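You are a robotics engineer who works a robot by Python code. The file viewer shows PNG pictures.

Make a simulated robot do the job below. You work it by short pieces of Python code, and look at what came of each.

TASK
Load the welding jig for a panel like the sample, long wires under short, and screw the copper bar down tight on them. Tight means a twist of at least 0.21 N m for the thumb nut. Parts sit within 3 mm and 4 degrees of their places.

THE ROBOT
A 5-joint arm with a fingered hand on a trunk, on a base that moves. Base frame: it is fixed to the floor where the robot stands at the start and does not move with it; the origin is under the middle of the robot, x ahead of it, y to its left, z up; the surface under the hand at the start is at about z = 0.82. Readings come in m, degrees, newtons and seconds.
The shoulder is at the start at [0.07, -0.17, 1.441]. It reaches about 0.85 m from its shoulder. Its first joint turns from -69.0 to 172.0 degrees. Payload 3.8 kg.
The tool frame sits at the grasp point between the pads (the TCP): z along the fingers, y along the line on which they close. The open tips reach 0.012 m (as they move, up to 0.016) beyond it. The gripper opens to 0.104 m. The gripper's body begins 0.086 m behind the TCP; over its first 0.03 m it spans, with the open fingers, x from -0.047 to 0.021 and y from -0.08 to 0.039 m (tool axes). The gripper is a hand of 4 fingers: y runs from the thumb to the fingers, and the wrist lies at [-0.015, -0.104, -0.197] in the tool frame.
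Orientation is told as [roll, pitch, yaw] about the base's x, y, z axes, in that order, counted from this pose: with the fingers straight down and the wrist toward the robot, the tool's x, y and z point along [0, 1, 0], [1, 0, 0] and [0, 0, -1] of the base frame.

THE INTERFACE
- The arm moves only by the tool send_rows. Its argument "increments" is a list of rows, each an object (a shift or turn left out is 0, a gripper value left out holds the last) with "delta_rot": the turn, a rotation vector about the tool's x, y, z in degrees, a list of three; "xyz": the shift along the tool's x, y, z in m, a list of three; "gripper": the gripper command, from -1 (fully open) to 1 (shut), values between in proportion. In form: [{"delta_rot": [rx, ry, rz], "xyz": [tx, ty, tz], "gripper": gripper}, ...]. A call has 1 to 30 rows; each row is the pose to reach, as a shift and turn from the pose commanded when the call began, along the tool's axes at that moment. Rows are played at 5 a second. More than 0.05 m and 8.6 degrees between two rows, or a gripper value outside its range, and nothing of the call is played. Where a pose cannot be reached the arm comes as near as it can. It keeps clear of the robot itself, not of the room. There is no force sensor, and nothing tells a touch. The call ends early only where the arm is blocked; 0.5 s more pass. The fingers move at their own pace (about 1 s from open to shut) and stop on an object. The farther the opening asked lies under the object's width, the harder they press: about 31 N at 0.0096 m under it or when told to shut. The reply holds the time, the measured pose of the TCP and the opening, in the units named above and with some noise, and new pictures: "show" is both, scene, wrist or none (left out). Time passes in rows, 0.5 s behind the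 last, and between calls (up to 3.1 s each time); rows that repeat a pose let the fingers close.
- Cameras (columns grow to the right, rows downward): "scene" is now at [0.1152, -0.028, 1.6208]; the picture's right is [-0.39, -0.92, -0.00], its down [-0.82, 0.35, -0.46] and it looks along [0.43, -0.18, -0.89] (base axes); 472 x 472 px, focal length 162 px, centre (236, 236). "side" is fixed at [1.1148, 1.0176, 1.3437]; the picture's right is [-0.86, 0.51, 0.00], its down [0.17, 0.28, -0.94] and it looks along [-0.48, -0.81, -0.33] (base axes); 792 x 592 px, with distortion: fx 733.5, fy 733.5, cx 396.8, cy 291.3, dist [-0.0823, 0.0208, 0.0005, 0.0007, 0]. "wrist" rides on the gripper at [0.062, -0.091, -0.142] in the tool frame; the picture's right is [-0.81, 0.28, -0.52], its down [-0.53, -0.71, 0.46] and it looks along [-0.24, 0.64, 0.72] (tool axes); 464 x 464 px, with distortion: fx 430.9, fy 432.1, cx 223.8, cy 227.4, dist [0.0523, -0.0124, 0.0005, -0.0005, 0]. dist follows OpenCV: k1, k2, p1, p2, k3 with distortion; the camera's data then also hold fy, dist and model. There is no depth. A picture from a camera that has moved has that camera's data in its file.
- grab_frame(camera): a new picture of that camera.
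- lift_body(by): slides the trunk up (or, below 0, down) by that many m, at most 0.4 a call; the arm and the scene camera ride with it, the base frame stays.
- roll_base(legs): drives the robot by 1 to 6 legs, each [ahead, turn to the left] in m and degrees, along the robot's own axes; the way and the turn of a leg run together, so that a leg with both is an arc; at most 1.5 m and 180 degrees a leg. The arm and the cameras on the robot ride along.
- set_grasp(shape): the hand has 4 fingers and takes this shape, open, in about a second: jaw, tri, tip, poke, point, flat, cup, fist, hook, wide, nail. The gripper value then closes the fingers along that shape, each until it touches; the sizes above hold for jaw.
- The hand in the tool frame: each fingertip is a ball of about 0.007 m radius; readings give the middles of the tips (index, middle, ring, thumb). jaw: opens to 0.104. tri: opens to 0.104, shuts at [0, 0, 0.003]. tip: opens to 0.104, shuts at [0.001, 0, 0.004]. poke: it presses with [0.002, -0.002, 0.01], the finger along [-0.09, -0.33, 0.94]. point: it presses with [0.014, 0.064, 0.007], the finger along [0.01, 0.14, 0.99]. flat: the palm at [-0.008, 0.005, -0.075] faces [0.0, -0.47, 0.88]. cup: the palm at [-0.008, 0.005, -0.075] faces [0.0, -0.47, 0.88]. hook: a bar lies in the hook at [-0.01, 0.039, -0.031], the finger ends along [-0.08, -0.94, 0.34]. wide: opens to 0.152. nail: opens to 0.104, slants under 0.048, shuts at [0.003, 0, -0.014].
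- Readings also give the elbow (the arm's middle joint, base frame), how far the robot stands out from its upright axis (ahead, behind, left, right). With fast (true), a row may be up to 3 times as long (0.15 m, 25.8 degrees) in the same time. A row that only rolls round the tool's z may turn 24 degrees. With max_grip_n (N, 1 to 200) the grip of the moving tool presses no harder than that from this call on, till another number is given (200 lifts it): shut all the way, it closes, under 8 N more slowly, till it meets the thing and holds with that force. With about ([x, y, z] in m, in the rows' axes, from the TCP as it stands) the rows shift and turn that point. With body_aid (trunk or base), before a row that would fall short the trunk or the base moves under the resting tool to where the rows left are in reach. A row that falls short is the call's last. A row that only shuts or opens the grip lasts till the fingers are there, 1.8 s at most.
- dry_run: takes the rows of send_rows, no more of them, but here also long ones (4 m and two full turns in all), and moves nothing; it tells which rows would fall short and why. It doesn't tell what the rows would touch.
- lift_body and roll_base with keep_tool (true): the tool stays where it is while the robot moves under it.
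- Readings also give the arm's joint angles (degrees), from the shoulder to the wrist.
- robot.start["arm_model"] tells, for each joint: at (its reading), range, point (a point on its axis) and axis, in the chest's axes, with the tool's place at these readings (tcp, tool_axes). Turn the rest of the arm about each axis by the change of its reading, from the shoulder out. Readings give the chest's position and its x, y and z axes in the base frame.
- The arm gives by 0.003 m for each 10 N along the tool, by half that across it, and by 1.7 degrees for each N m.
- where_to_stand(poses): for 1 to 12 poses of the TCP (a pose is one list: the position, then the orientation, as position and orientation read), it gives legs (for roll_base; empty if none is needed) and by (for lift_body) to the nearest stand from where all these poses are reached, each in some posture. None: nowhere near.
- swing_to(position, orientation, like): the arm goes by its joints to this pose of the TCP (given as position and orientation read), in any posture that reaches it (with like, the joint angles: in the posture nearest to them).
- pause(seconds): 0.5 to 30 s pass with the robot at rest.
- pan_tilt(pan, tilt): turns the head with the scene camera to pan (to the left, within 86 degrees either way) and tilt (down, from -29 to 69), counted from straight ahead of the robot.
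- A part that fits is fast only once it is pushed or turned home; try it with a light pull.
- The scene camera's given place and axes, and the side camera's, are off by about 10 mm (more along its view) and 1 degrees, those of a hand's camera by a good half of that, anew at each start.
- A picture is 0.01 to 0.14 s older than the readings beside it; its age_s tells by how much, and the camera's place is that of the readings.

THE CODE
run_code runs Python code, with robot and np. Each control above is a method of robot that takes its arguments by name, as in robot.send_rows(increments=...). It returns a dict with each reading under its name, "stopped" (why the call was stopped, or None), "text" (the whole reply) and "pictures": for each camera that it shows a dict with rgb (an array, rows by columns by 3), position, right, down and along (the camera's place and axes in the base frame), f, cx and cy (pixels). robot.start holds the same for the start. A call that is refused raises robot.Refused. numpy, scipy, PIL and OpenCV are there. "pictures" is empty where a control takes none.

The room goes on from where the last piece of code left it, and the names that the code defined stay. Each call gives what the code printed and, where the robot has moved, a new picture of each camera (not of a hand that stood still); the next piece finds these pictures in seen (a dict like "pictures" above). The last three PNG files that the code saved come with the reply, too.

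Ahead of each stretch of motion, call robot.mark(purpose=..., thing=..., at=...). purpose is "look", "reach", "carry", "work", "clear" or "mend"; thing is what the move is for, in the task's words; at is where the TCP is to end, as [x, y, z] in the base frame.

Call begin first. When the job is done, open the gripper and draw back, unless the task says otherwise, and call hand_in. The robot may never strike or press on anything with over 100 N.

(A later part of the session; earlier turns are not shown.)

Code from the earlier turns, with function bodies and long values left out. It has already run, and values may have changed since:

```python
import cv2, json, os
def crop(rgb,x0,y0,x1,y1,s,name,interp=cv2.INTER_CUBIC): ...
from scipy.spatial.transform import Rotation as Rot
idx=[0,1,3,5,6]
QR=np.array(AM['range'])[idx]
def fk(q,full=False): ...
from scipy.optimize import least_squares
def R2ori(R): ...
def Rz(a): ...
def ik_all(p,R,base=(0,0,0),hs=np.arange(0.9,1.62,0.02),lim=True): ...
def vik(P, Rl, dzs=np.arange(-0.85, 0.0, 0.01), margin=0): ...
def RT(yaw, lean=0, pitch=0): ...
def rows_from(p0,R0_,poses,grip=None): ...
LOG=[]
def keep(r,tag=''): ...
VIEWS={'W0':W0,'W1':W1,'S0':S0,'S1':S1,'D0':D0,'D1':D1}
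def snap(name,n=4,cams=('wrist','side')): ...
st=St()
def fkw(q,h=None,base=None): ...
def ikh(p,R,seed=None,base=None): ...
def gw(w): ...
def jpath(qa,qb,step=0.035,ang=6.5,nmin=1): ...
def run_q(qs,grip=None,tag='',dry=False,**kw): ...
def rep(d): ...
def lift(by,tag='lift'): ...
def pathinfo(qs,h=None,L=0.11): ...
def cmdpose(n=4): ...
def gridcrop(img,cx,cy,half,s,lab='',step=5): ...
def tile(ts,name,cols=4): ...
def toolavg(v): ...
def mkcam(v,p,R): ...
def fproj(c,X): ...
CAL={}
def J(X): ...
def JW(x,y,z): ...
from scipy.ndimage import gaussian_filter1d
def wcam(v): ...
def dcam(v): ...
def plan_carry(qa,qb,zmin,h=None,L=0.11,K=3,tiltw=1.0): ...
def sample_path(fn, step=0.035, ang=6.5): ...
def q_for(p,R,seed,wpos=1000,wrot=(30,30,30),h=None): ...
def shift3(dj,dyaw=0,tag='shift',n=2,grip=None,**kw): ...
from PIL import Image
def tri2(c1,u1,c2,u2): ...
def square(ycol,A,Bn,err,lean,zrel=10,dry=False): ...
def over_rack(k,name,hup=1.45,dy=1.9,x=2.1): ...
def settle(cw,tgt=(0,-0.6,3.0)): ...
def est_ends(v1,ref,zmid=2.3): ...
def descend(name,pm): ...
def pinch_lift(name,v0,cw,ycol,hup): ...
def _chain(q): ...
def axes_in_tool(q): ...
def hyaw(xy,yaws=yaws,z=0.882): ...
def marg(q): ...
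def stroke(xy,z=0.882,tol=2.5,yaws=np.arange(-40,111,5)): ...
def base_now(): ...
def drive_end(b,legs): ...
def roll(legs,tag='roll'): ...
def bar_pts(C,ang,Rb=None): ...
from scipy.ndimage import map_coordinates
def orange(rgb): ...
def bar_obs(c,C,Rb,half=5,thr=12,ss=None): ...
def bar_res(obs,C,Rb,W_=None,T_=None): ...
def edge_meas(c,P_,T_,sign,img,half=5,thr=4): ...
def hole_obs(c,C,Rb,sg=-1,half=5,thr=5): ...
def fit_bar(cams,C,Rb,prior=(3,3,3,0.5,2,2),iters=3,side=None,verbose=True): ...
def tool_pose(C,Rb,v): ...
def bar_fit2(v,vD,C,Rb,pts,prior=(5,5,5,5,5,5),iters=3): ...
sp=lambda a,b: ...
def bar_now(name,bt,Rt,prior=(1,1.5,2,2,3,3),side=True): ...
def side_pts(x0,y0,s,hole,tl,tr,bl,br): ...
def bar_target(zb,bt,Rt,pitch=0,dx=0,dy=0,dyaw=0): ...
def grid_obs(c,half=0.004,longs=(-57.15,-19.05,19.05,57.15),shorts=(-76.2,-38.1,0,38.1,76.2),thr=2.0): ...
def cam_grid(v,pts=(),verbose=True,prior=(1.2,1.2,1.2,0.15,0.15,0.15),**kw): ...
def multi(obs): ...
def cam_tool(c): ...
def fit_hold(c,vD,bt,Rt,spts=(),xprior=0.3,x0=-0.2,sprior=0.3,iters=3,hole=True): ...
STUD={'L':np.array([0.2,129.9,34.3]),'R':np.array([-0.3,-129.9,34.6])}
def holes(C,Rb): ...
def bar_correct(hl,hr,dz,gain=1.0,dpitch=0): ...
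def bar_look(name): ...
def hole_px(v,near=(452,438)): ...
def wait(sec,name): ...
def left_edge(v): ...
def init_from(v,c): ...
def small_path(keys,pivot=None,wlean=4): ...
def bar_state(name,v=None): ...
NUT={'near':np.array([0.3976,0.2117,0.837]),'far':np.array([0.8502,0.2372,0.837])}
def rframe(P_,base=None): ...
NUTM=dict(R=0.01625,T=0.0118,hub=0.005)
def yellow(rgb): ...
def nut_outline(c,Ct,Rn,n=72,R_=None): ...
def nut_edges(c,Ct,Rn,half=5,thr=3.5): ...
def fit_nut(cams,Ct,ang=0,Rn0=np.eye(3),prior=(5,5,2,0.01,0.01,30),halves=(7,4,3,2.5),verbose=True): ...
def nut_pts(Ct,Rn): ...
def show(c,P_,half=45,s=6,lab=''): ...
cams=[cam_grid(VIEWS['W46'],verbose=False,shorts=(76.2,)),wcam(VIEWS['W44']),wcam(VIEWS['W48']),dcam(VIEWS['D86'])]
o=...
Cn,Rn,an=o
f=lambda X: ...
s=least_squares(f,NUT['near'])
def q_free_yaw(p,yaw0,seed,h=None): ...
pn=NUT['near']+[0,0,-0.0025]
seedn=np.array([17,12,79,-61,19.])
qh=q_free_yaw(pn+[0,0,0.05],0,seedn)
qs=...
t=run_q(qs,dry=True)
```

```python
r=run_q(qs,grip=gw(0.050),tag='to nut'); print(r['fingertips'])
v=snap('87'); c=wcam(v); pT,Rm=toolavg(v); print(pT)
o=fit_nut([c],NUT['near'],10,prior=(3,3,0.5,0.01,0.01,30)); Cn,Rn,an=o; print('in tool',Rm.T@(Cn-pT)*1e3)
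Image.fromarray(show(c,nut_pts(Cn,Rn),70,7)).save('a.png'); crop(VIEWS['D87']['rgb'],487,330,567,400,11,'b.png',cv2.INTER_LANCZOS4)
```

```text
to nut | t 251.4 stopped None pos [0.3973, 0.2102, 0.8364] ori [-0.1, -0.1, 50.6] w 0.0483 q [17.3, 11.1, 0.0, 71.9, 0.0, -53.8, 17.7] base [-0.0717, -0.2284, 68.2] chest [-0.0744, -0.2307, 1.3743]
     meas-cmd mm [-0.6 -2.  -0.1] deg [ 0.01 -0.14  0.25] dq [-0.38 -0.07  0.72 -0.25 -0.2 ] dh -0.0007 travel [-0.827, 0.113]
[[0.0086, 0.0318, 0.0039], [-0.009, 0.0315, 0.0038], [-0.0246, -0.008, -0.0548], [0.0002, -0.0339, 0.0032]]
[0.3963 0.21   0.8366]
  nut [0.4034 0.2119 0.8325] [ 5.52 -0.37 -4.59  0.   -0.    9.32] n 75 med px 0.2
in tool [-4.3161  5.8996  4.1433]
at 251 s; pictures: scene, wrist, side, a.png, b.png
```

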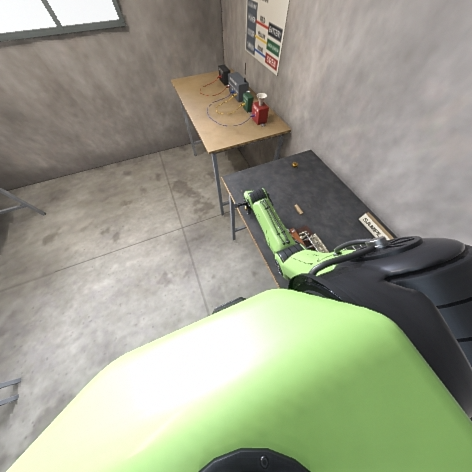

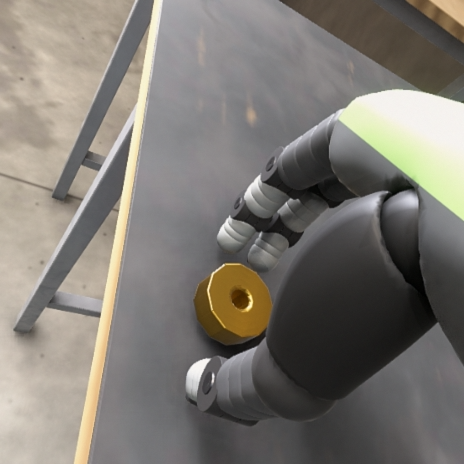

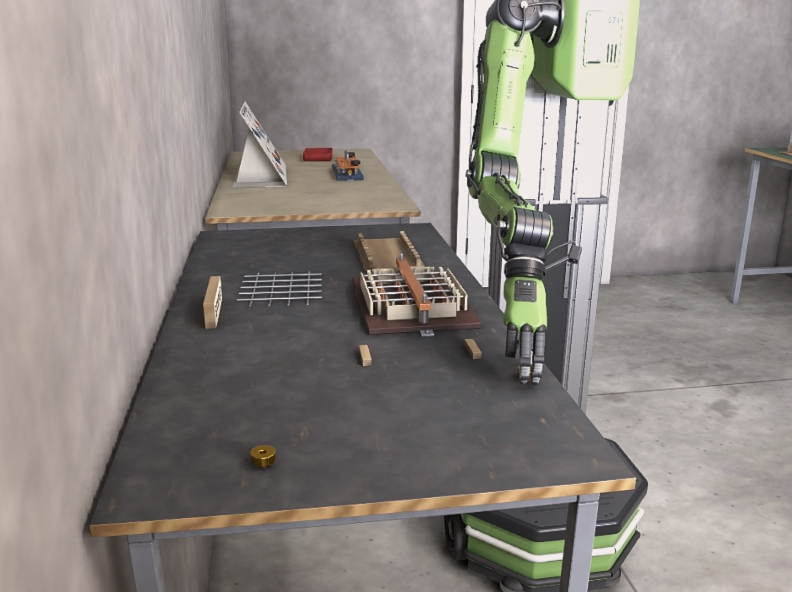

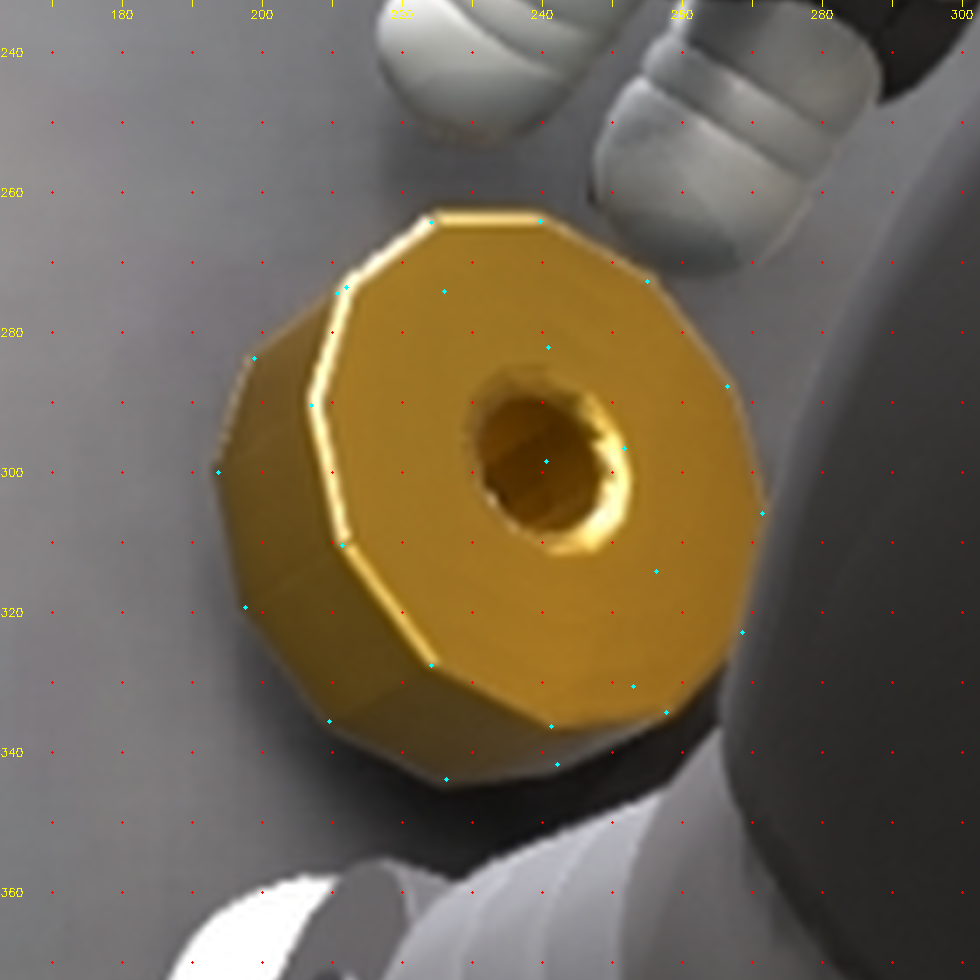

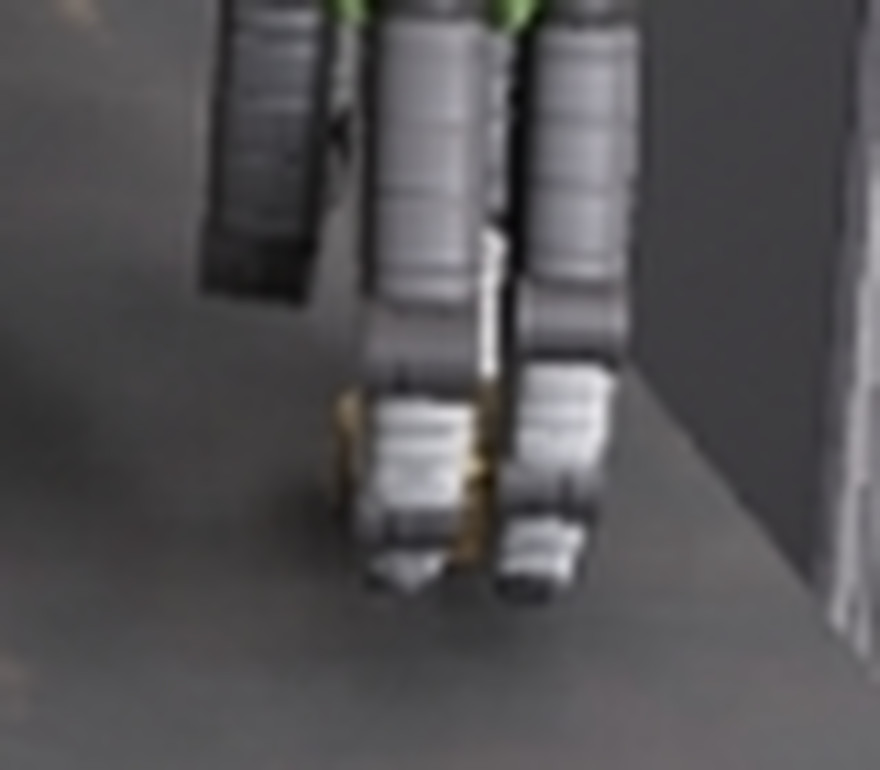

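```python
NUTM.update(R=0.01575,T=0.0115)
o=fit_nut([c],NUT['near'],9.3,prior=(5,5,0.2,0.01,0.01,30)); Cn,Rn,an=o; nt=Rm.T@(Cn-pT)*1e3; print(nt)
p,R=fkw(st.q); p2=p+R@(nt-np.array([0,-0.2,-2.5]))*1e-3; qa=q_free_yaw(p2,0,st.q); print(R2ori(fkw(qa)[1]))
pc,Rc=fk(st.q); rows=rows_from(pc,Rc,[fk(qa)],None); rows+= [dict(rows[0],gripper=1.0)]*3
r=robot.send_rows(increments=rows,max_grip_n=8); st.q=qa; d_=keep(r,'grip'); rep(d_); print(r['fingertips'])
def nut_look(name,nt,ang,Rnt=None,prior=(2,2,1,3,3,10),cam=None):
    v=snap(name); c=cam or wcam(v); pT,Rm=cam_tool(c); Rnt=np.diag([1,-1,-1.]) if Rnt is None else Rnt
    ct=mkcam(v,CAL['mp'],CAL['mR']); C,Rn,an=fit_nut([ct],np.array(nt)*1e-3,ang,Rn0=Rnt,prior=prior,verbose=False)
    up=Rn[:,2]; print('  nut top in tool',(C*1e3).round(2),'tilt x,y',np.degrees([up[0],up[1]]).round(1),'angle',round(an,1),'| jig',J(pT+Rm@C)[0].round(1))
    Image.fromarray(show(ct,nut_pts(C,Rn),70,7)).save('a.png'); return v,C*1e3,Rn,an
a_t=(an-(R2ori(Rm)[2]+90))%30
v,nt,Rnt,a_t=nut_look('88',(0,-0.2,-2.5),a_t)
```

```text
nut [0.3999 0.2108 0.8369] [ 2.05 -1.4  -0.16  0.   -0.    9.36] n 75 med px 0.2
[-2.2916  2.9093 -0.2903]
[ 0.      0.     50.0136]
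grip | t 253.5 stopped None pos [0.4005, 0.2111, 0.8341] ori [-0.3, 0.1, 50.5] w 0.0236 q [18.0, 11.3, 0.0, 70.2, 0.0, -53.0, 17.7] base [-0.0717, -0.2284, 68.2] chest [-0.0744, -0.2305, 1.3743]
     meas-cmd mm [-1.1 -2.1 -0.2] deg [-0.27 -0.17  0.49] dq [-0.24 -0.04  0.36 -0.18 -0.42] dh -0.0007 travel [-0.827, 0.113]
[[0.0091, 0.0174, 0.005], [-0.0085, 0.0169, 0.0042], [-0.0242, -0.0069, -0.061], [-0.0003, -0.0233, 0.0027]]
  nut top in tool [-0.21 -0.8  -1.65] tilt x,y [ 3.1 -1.8] angle 16.1 | jig [-121.1  360.7  -16. ]
at 254 s; pictures: scene, wrist, side, a.png
```

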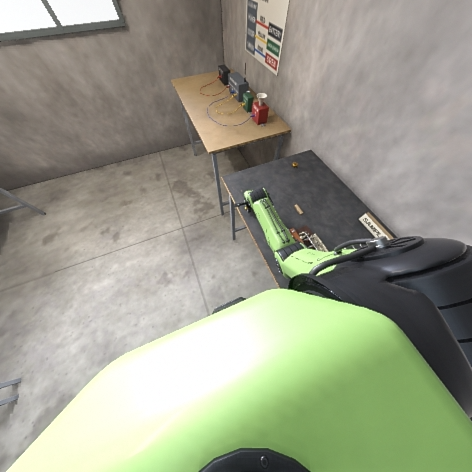

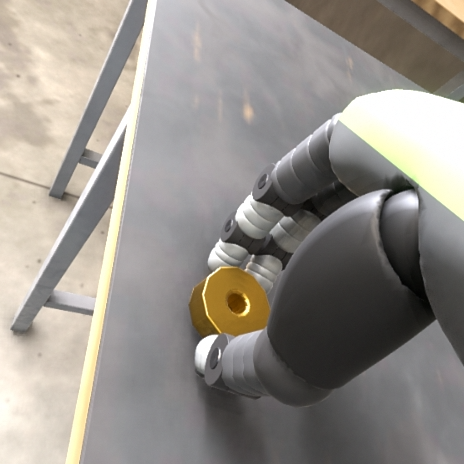

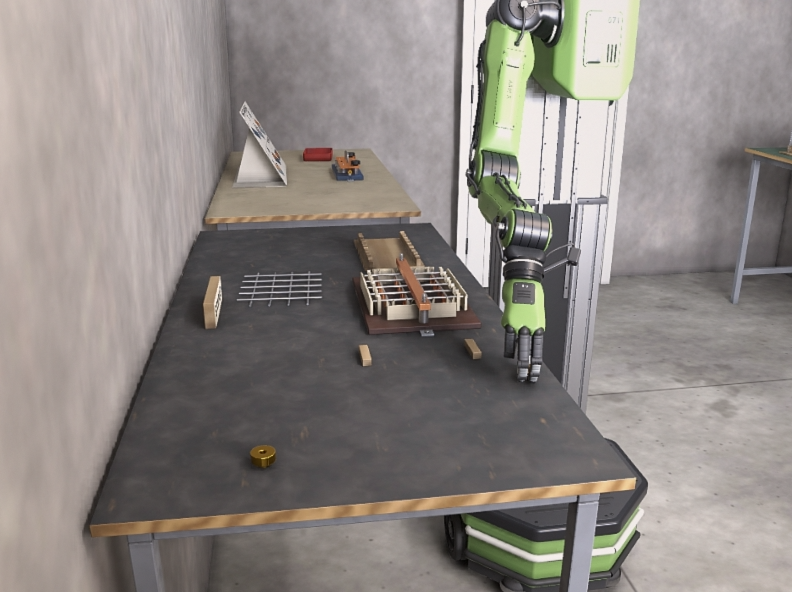

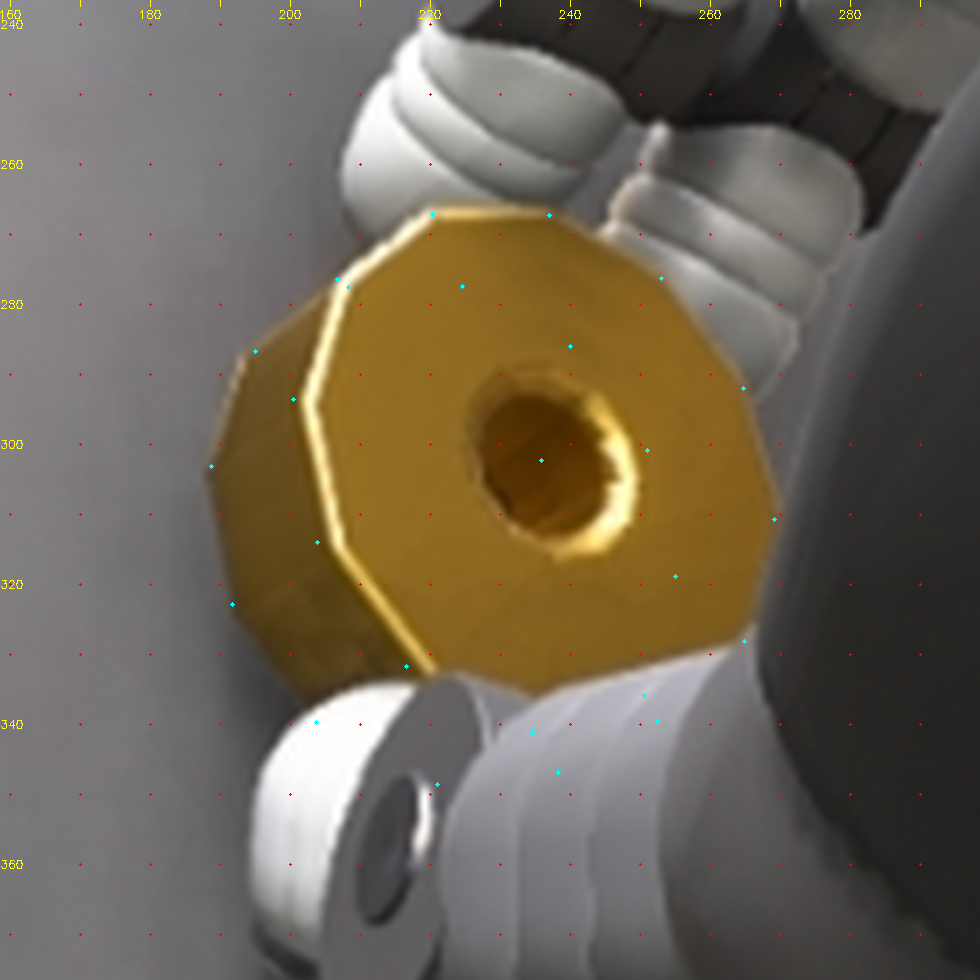

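```python
_nut_edges=nut_edges
def nut_edges(c,Ct,Rn,half=5,thr=3.5):
    ob=_nut_edges(c,Ct,Rn,half,thr); f=c['rgb'].astype(float); lum=f[...,:2].mean(-1); yel=yellow(c['rgb'])/(f.mean(-1)+25)*100; R_=NUTM['R']; th=np.arange(13)*np.pi/6; Vl=np.c_[R_*np.cos(th),R_*np.sin(th),0*th]; cen=fproj(c,[Ct])[0]
    for a,b in zip(Vl[:-1],Vl[1:]):
        nrm=Rn@(a+b); nrm/=np.linalg.norm(nrm); toc=c['position']-Ct; 
        if nrm@toc/np.linalg.norm(toc)<0.22: continue
        ua,ub=fproj(c,[Ct+Rn@a,Ct+Rn@b]); t=(ub-ua)/np.linalg.norm(ub-ua); nn=np.array([t[1],-t[0]]); nn*=np.sign(nn@(cen-ua))
        for s in np.linspace(0.12,0.88,6):
            u=ua+(ub-ua)*s; aa=np.arange(-half,half+.01,0.1); pts=u+aa[None,:,None]*nn+np.array([-1,0,1.])[:,None,None]*t
            g=map_coordinates(lum,[pts[...,1],pts[...,0]],order=1).mean(0); y_=map_coordinates(yel,[pts[...,1],pts[...,0]],order=1).mean(0)
            if min(y_[0],y_[-1])<25: continue
            dg=gaussian_filter1d(g,5,order=1,mode='nearest')*10; k=dg.argmax()
            if dg[k]>6 and 3<k<len(aa)-4: ob.append((c,a+(b-a)*s,u+(aa[k]+0.6)*nn,nn))
    return ob
ct=mkcam(VIEWS['W87'],CAL['mp'],CAL['mR']); C,Rn,an=fit_nut([ct],np.array([-2.3,2.9,-0.3])*1e-3,16,Rn0=np.diag([1,-1,-1.]),prior=(2,2,1,3,3,10)); print('on table tilt',np.degrees(Rn[:2,2]))
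v,nt,Rnt,a_t=nut_look('88b',(0,-1,-2.2),16)
```

```text
nut [-0.0024  0.0032  0.    ] [-0.06  0.25  0.32  0.15  0.19 18.  ] n 101 med px 0.16
on table tilt [0.1923 0.1488]
  nut top in tool [-0.08 -1.3  -2.82] tilt x,y [0.7 0.2] angle 17.5 | jig [-121.3  360.2  -14.8]
at 254 s; pictures: a.png
```

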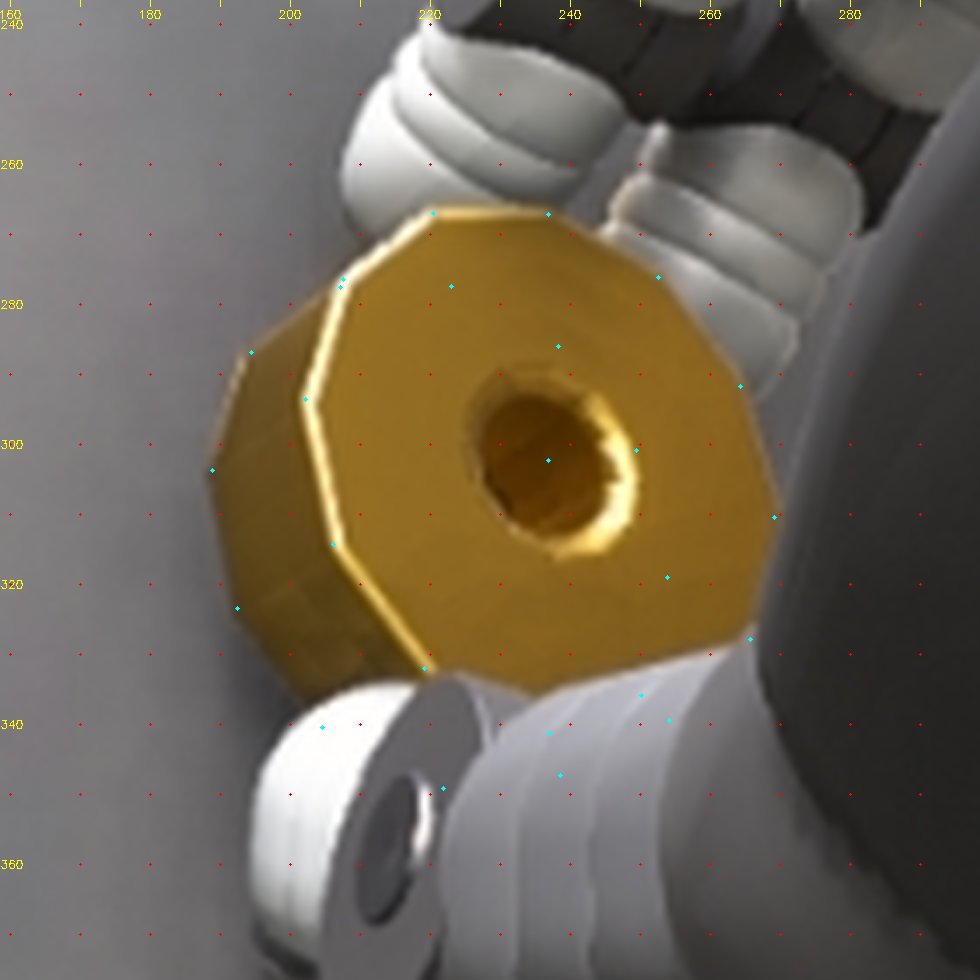

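```python
NH=17.0
def nut_pose(stud,yaw_rel,nt,zb=0.0):
    """tool pose with the nut's underside zb mm over the stud's top"""
    R=RT(st.base[2]+yaw_rel); return JW(*(STUD[stud]+[0,0,NH+zb]))-R@(np.array(nt)*1e-3),R
p,R=nut_pose('L',40,nt); qb,hb=ikh(p,R,np.array([-56,99,101,12,66.])); print(qb,hb)
robot.mark(purpose='carry',thing='thumb nut',at=p.tolist())
p_=fkw(st.q)[0]; up=[q_free_yaw(p_+[0,0,dz],0,st.q) for dz in(0.004,0.014,0.030,0.05)]
qs=up+sample_path(plan_carry(up[-1],qb,0.94,L=0.03),0.04,7.5); print(len(qs)); print(pathinfo(qs,L=0.03).round(3)); t=run_q(qs,dry=True); print(t)
```

```text
[-56.1976  98.9986 101.333   11.7335  65.9498] 1.3302418493015957
23
[[  0.293   0.348   0.838   0.838   0.838   0.     -0.     49.893]
 [  0.293   0.348   0.848   0.848   0.848   0.      0.     49.589]
 [  0.293   0.348   0.864   0.864   0.864   0.      0.     49.092]
 [  0.293   0.348   0.884   0.884   0.884  -0.     -0.     48.454]
 [  0.307   0.349   0.89    0.89    0.89   -0.11   -2.495  47.589]
 [  0.325   0.349   0.898   0.898   0.898  -0.176  -5.646  46.707]
 [  0.345   0.348   0.908   0.908   0.909  -0.161  -9.468  45.925]
 [  0.368   0.345   0.921   0.921   0.921  -0.031 -13.95   45.404]
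 [  0.392   0.337   0.935   0.935   0.935   0.231 -18.931  45.448]
 [  0.416   0.319   0.943   0.944   0.943   0.495 -23.532  46.698]
 [  0.434   0.291   0.944   0.944   0.944   0.373 -26.249  49.823]
 [  0.443   0.258   0.941   0.941   0.942  -0.281 -26.925  55.231]
 [  0.443   0.226   0.941   0.94    0.941  -1.056 -25.872  62.129]
 [  0.437   0.202   0.941   0.94    0.942  -1.486 -23.87   68.749]
 [  0.429   0.181   0.942   0.941   0.942  -1.567 -21.332  74.978]
 [  0.421   0.164   0.942   0.942   0.943  -1.399 -18.469  80.79 ]
 [  0.415   0.149   0.943   0.942   0.943  -1.114 -15.431  86.171]
 [  0.411   0.137   0.943   0.943   0.943  -0.833 -12.343  91.105]
 [  0.41    0.128   0.943   0.943   0.944  -0.625  -9.323  95.566]
 [  0.41    0.123   0.944   0.943   0.944  -0.489  -6.489  99.524]
 [  0.412   0.119   0.944   0.944   0.944  -0.372  -3.944 102.96 ]
 [  0.413   0.117   0.944   0.944   0.945  -0.215  -1.767 105.868]
 [  0.414   0.116   0.945   0.945   0.945  -0.      0.    108.242]]
every row is in reach
at 254 s; pictures: scene, wrist, side
```

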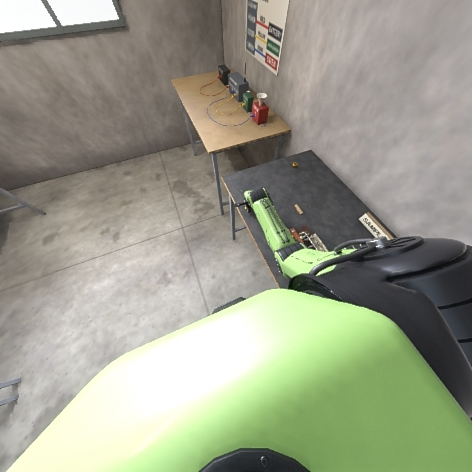

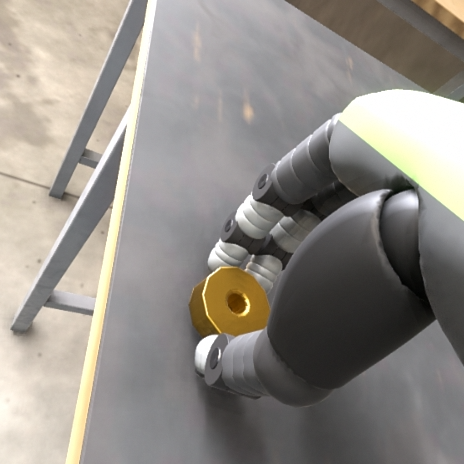

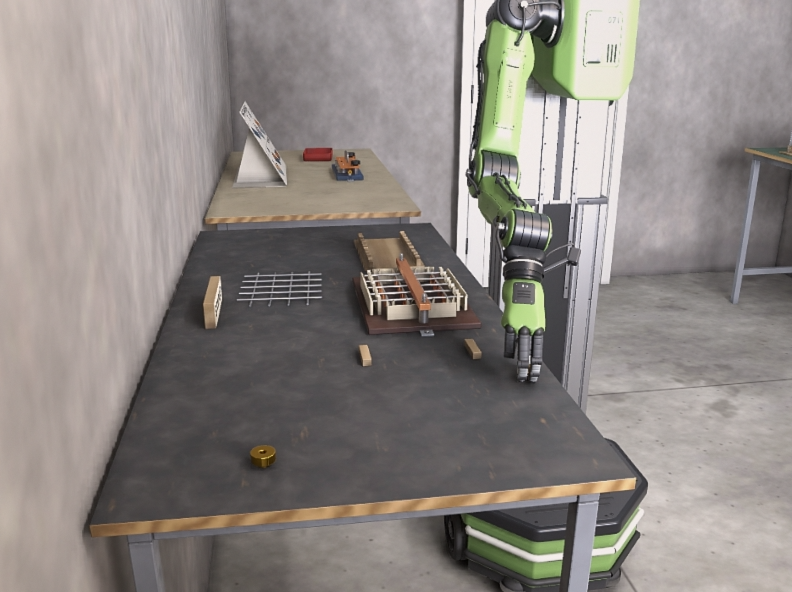

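```python
r=run_q(qs,tag='carry nut'); print(r['fingertips'])
v,nt,Rnt,a_t=nut_look('89',nt,a_t); c=wcam(v)
def stud_pts(S,ztop=None):
    th=np.linspace(0,2*np.pi,12,endpoint=False); return np.array([JW(S[0]+r_*np.cos(t),S[1]+r_*np.sin(t),z) for r_,z in((3.3,S[2]),(4,20)) for t in th]+[JW(*S)])
Image.fromarray(show(c,stud_pts(STUD['L']),45,11)).save('b.png'); print(fproj(c,[JW(*STUD['L'])]))
Image.fromarray(gridcrop(VIEWS['D89']['rgb'],424,282,32,15)).save('c.png')
```

```text
carry nut | t 257.0 stopped None pos [0.4586, -0.0, 0.9424] ori [-1.6, -19.8, 78.2] w 0.0237 q [-36.5, 66.7, 0.0, 103.3, 0.0, -5.7, 60.0] base [-0.0717, -0.2284, 68.3] chest [-0.0741, -0.2305, 1.3742]
     meas-cmd mm [31.2 47.4 -2.4] deg [ 20.09  -0.47 -30.01] dq [ 19.7  -32.3    1.97 -17.43  -5.95] dh -0.0008 travel [-0.827, 0.113]
[[0.0087, 0.017, 0.0046], [-0.0084, 0.0172, 0.0041], [-0.0245, -0.0039, -0.066], [-0.0001, -0.0213, 0.0032]]
  nut top in tool [-0.69 -0.67 -2.19] tilt x,y [0.7 0.3] angle 17.0 | jig [ 11.3 184.4  92.1]
[[ 81.1653 472.9692]]
at 257 s; pictures: scene, wrist, side, a.png, b.png, c.png
```

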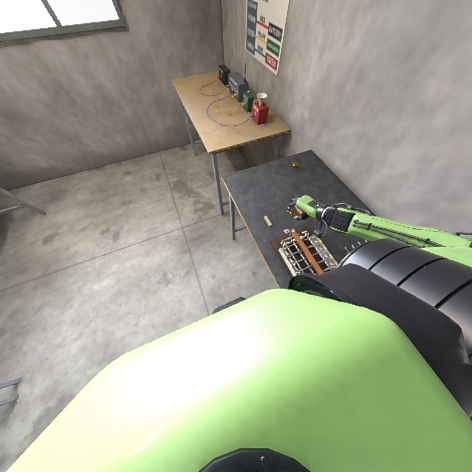

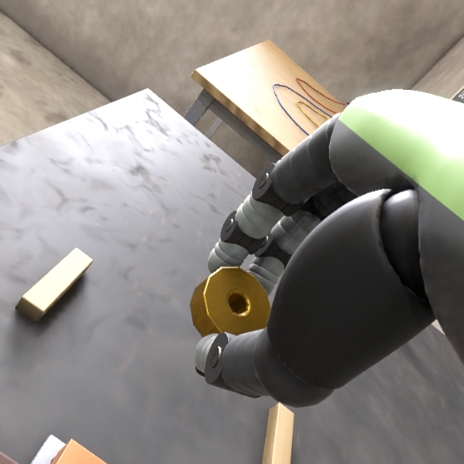

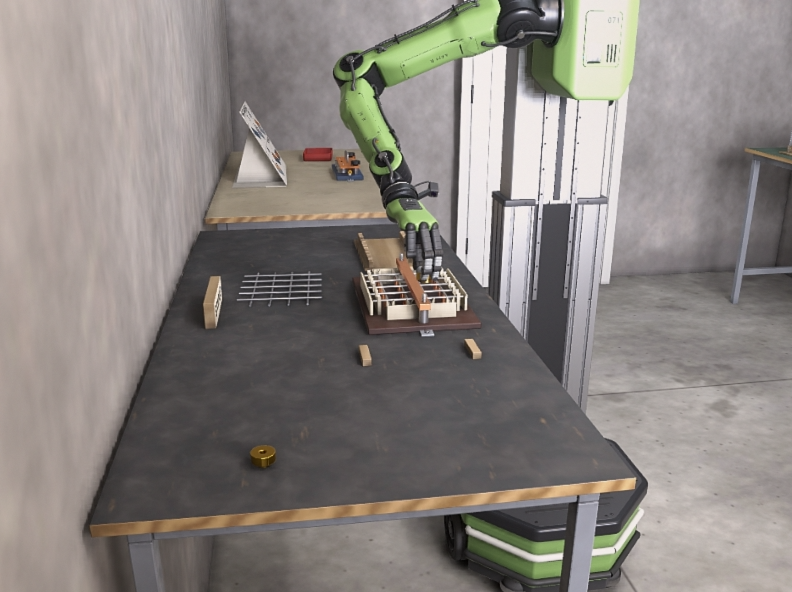

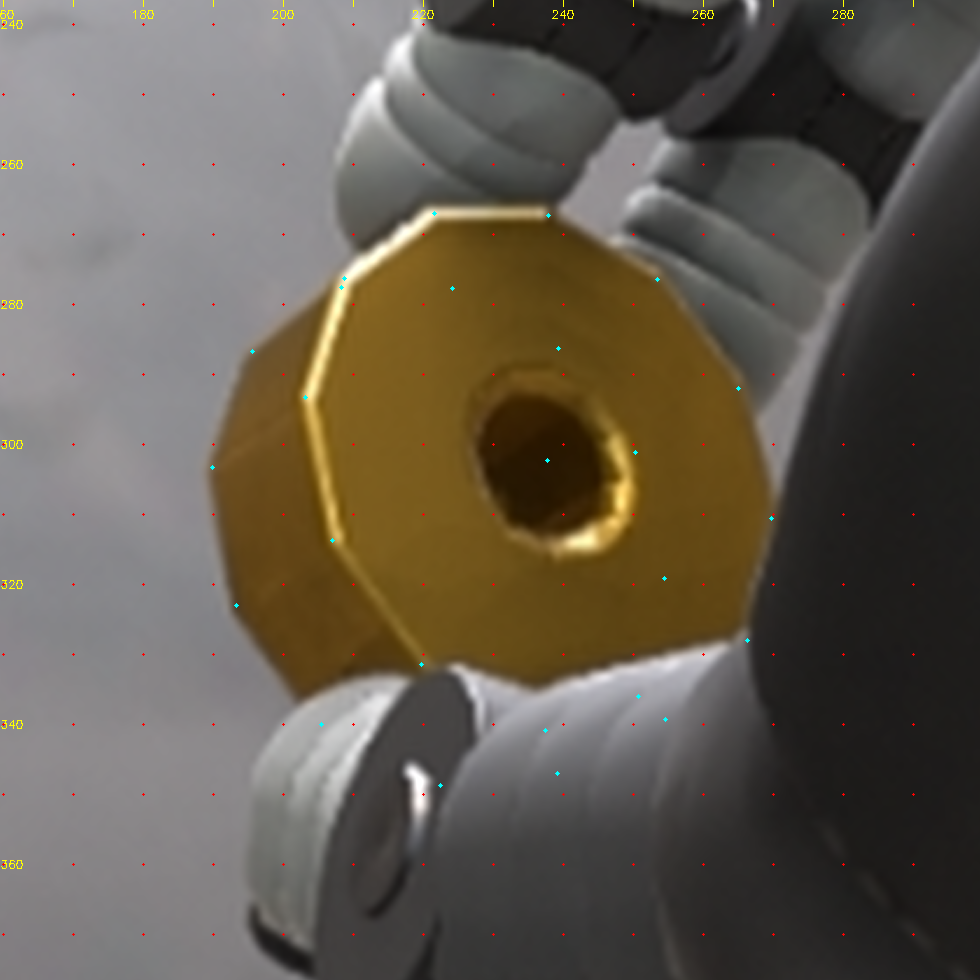

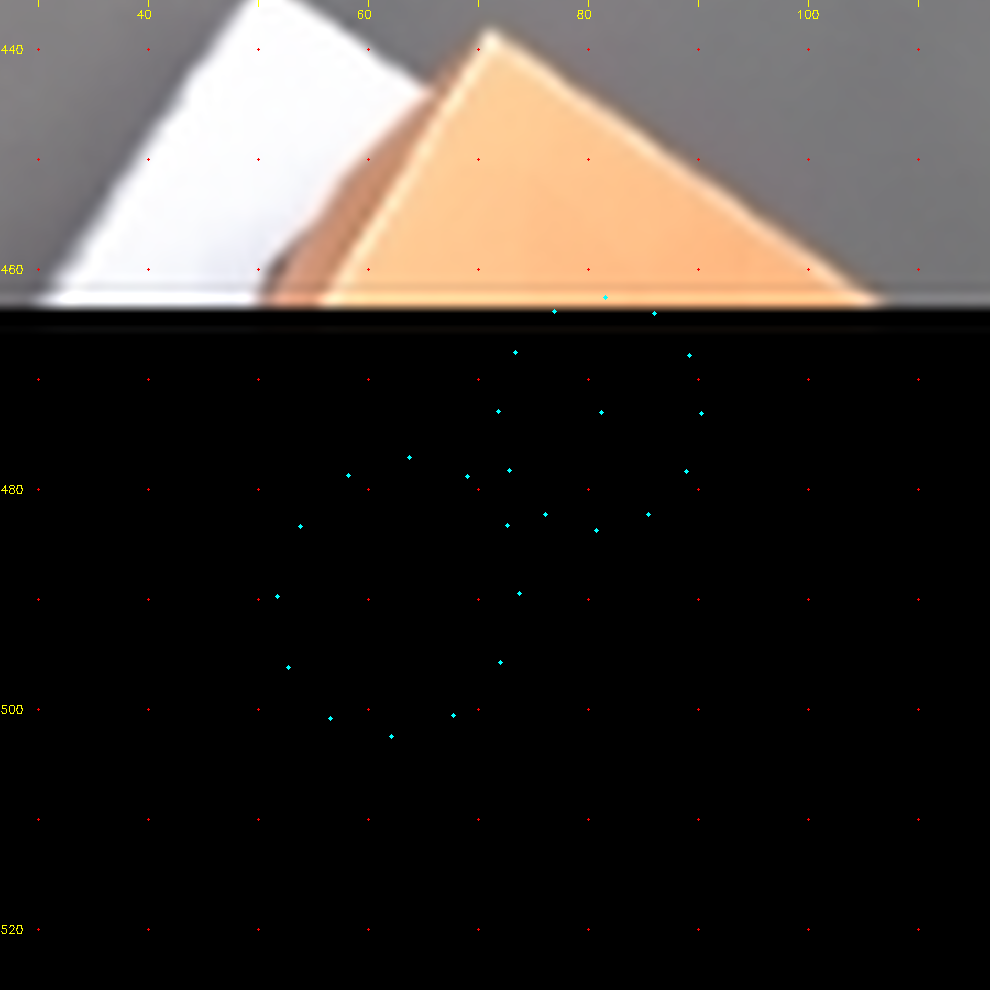

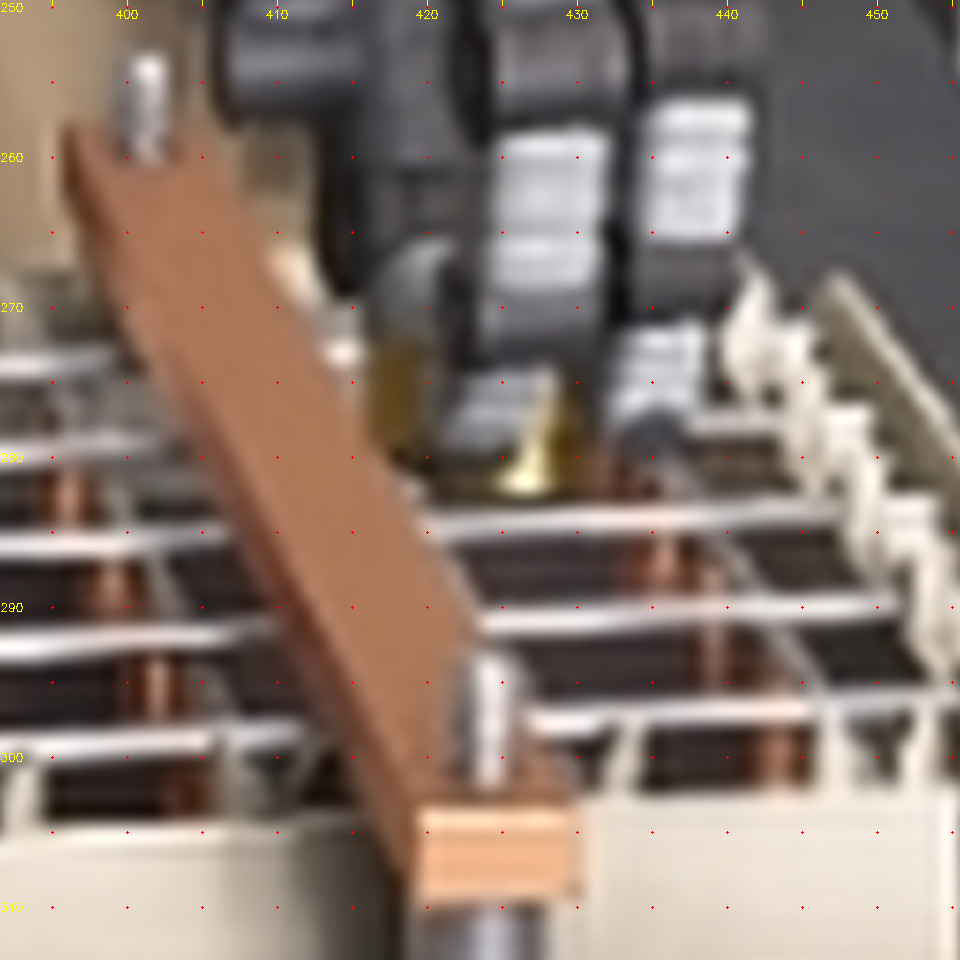

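```python
import inspect
print(robot.start['arm_model'])
print(QR)
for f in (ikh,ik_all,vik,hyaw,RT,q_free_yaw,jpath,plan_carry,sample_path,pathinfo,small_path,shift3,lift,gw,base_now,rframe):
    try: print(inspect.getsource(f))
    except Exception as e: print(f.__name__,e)
p,Rm,T=cmdpose(); print(p,R2ori(Rm)); print(fkw(qs[15])[0],R2ori(fkw(qs[15])[1]))
qm=np.array(r['joint angles'])[idx]; print(fkw(qm)[0],R2ori(fkw(qm)[1]))
```

```text
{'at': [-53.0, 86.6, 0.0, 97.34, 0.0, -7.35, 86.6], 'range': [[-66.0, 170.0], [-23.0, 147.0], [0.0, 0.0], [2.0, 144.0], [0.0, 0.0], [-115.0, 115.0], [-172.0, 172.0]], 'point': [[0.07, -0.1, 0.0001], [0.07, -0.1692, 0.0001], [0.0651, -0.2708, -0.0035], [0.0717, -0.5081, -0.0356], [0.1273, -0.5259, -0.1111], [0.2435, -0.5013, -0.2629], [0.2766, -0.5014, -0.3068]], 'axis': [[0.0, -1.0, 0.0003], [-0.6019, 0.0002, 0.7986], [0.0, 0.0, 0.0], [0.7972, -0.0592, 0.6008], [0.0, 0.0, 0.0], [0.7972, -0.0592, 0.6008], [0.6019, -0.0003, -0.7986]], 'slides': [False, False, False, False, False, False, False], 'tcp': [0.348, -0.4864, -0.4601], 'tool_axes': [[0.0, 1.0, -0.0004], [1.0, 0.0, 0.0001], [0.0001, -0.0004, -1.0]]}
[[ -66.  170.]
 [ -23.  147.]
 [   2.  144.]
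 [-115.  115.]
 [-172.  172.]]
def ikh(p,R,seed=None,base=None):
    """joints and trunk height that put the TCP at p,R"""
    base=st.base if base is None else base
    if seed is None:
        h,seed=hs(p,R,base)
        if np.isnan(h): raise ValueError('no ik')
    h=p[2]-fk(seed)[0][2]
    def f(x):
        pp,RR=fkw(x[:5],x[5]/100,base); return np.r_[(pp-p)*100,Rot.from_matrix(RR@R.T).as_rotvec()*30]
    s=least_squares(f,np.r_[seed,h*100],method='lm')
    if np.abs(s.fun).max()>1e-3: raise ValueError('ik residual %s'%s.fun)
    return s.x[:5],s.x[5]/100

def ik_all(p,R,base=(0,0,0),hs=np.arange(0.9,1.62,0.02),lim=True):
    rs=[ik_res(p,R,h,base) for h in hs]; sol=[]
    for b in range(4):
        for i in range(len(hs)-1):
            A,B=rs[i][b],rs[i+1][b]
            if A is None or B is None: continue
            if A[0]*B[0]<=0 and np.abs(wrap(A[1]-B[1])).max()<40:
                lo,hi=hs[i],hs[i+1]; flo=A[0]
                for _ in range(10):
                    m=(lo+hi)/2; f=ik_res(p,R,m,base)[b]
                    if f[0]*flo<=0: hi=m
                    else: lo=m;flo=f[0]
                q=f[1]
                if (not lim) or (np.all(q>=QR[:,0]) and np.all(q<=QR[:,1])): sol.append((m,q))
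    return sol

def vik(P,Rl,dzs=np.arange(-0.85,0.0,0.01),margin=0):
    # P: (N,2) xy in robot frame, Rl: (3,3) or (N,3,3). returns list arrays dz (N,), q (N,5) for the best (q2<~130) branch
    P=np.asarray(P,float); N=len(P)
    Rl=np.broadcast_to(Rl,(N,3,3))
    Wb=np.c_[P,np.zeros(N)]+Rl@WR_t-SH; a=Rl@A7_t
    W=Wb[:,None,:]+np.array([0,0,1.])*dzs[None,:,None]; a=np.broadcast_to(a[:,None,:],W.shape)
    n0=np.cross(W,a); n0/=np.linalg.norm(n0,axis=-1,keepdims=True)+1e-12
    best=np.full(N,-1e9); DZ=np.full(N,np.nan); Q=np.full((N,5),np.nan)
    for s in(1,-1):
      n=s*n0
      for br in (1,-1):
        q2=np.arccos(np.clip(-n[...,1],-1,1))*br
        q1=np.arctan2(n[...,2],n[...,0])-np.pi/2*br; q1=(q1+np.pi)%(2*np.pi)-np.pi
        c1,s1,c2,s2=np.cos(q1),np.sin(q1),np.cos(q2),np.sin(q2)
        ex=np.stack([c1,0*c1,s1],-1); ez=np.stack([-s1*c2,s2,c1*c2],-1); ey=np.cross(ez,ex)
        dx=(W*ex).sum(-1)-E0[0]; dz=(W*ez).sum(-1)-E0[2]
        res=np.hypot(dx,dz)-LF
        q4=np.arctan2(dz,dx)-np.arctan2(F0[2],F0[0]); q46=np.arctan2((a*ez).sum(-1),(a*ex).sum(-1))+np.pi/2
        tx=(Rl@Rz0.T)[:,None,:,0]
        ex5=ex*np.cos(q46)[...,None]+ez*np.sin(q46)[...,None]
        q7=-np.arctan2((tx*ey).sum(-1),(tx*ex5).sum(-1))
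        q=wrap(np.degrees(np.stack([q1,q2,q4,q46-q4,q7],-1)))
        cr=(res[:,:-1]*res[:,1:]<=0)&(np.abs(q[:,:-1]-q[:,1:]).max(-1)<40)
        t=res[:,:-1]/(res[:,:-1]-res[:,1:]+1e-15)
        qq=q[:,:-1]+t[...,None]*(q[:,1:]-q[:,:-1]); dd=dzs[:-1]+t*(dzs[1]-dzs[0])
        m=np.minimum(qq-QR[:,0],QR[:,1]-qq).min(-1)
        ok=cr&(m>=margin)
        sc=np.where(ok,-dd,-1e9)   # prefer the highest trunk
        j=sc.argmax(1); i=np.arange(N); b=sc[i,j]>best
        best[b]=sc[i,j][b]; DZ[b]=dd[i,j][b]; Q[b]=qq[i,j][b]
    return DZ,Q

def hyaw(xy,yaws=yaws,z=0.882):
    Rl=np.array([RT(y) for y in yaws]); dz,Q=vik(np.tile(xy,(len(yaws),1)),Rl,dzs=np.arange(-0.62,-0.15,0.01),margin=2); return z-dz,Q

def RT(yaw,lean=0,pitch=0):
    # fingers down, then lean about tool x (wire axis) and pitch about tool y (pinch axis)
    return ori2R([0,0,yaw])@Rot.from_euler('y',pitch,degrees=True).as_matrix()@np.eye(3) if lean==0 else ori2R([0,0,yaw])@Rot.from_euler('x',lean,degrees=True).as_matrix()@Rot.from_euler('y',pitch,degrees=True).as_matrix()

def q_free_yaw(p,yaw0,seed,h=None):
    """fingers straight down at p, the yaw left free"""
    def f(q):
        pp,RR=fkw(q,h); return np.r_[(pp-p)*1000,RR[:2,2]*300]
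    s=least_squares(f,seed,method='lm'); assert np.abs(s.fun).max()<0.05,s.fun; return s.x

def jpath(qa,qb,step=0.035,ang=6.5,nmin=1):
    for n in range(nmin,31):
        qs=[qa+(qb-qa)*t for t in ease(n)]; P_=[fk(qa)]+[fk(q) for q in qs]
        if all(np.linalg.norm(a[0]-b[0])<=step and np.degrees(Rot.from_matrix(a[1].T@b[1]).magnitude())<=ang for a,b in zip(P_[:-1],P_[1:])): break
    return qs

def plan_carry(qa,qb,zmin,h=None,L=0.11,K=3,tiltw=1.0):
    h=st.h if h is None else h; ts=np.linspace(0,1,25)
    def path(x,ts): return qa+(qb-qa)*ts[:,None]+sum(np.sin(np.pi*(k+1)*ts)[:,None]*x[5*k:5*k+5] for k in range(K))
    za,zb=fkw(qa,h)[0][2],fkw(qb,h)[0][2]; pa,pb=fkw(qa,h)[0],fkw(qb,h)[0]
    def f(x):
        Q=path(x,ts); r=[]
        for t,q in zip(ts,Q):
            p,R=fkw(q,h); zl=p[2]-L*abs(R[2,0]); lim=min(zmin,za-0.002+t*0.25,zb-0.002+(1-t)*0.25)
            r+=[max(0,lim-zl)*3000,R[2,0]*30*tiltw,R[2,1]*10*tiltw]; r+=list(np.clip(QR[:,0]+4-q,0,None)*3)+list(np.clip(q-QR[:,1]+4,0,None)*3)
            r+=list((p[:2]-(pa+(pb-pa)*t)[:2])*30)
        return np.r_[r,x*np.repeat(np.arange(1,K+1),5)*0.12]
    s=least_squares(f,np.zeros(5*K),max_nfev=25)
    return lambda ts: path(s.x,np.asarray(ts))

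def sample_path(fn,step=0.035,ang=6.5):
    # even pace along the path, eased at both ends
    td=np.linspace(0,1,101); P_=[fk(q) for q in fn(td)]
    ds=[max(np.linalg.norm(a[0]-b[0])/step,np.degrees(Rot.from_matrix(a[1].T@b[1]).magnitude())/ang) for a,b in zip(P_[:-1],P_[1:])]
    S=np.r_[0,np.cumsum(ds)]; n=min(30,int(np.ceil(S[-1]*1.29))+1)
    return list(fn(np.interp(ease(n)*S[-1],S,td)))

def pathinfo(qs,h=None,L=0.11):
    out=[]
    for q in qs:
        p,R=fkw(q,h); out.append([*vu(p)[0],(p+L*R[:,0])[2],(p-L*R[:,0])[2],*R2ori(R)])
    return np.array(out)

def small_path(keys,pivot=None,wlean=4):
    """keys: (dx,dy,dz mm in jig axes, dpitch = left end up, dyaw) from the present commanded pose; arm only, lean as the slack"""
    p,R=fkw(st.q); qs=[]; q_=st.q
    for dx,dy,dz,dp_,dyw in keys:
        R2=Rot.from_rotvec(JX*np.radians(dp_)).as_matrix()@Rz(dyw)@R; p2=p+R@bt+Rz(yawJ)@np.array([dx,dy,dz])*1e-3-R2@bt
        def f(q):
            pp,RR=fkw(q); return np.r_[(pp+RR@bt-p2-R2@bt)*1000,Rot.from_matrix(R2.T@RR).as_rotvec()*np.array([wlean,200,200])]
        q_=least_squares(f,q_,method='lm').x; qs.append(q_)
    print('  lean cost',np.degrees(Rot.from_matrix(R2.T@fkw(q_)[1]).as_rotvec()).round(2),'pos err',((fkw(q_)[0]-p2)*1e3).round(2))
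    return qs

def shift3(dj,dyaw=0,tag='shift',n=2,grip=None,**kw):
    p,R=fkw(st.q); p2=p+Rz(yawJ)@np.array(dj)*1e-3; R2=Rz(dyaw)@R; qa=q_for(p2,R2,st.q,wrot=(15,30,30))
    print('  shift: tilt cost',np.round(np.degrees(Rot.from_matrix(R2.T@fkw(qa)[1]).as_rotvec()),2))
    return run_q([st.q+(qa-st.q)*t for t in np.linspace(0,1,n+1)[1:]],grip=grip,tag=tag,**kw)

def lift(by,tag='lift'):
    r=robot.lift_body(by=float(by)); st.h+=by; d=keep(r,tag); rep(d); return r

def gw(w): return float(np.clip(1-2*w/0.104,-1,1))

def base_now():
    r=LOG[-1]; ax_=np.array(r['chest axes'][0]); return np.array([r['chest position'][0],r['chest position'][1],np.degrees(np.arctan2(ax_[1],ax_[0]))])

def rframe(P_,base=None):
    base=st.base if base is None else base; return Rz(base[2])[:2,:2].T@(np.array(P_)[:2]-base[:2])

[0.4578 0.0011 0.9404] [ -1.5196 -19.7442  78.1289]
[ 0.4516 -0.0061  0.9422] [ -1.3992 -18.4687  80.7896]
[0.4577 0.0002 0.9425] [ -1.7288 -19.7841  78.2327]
at 257 s; pictures: scene, wrist, side
```

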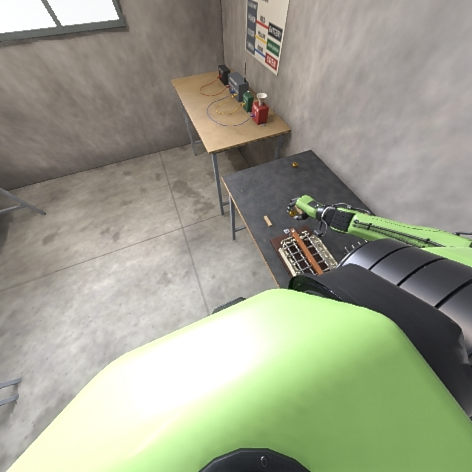

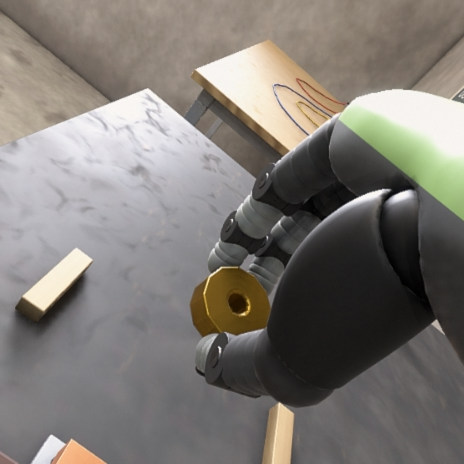

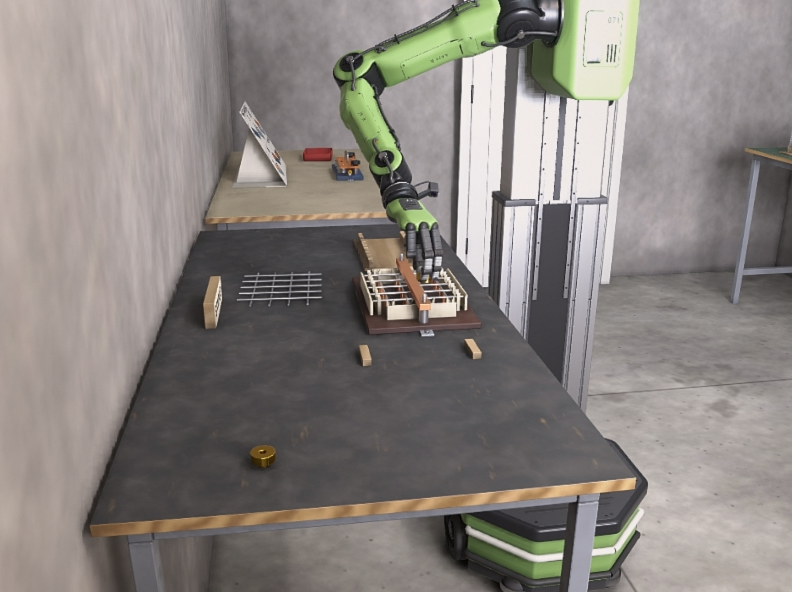

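```python
res=[cmdpose(8) for _ in range(3)]
for p,Rm,T in res: print(p,R2ori(Rm))
p=np.mean([x[0] for x in res],0); Rm=Rot.from_matrix([x[1] for x in res]).mean().as_matrix()
qa=q_for(p,Rm,qm,wrot=(300,300,300)); pp,RR=fkw(qa); print(qa,(pp-p)*1e3,np.degrees(Rot.from_matrix(RR@Rm.T).as_rotvec()))
print(ikh(p,Rm,qm))
for d in LOG[-8:]:
    if 'cmd' in d and 'position' in d:
        pc,Rc=fkw(d['cmd'][0],d['cmd'][1],d['cmd'][2]); print(d['tag'],((np.array(d['position'])-pc)*1e3).round(1),(np.array(d['joint angles'])[idx]-d['cmd'][0]).round(2),d['chest position'],d['trunk travel left (down, up)'])
for i in range(3):
    v=robot.grab_frame(camera='wrist'); print({k:v[k] for k in ('position','orientation','joint angles','chest position')})
```

```text
[0.4578 0.0012 0.9404] [ -1.5196 -19.7442  78.1289]
[0.4578 0.0012 0.9404] [ -1.5196 -19.7442  78.1289]
[0.4578 0.0012 0.9405] [ -1.5196 -19.7442  78.1289]
[-36.4429  66.3844 103.1365  -5.5077  59.876 ] [-0.2862 -1.3504  1.0103] [ 0.1381 -0.077  -0.0657]
(array([-36.5284,  67.0858, 103.4591,  -5.7988,  60.5607]), np.float64(1.3713168462917615))
lower [-0.7  0.3  0.7] [-0.24  0.19  0.53 -0.13  0.05] [-0.0762, -0.2304, 1.3644] [-0.817, 0.123]
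level [-0.3 -1.   1.8] [-0.2   0.28  0.38 -0.2  -0.08] [-0.0761, -0.2302, 1.3644] [-0.817, 0.123]
lower [ 0.2 -0.7  1. ] [-0.1   0.08 -0.02  0.2  -0.18] [-0.0763, -0.2311, 1.3514] [-0.802, 0.138]
release [-0.3 -0.5 -0.6] [ 0.   -0.12 -0.22  0.3  -0.28] [-0.0766, -0.2307, 1.3514] [-0.802, 0.138]
rise [ 0.3 -1.3 -1.1] [-0.1   0.08  0.08 -0.   -0.18] [-0.074, -0.2306, 1.3743] [-0.827, 0.113]
to nut [-0.6 -2.  -0.1] [-0.38 -0.07  0.72 -0.25 -0.2 ] [-0.0744, -0.2307, 1.3743] [-0.827, 0.113]
grip [-1.1 -2.1 -0.2] [-0.24 -0.04  0.36 -0.18 -0.42] [-0.0744, -0.2305, 1.3743] [-0.827, 0.113]
carry nut [31.2 47.4 -2.4] [ 19.7  -32.3    1.97 -17.43  -5.95] [-0.0741, -0.2305, 1.3742] [-0.827, 0.113]
Traceback (most recent call last):
  File "code178", line 10, in <module>
    v=robot.grab_frame(camera='wrist'); print({k:v[k] for k in ('position','orientation','joint angles','chest position')})
                                                 ~^^^
KeyError: 'position'
at 257 s; pictures: scene, wrist, side
```

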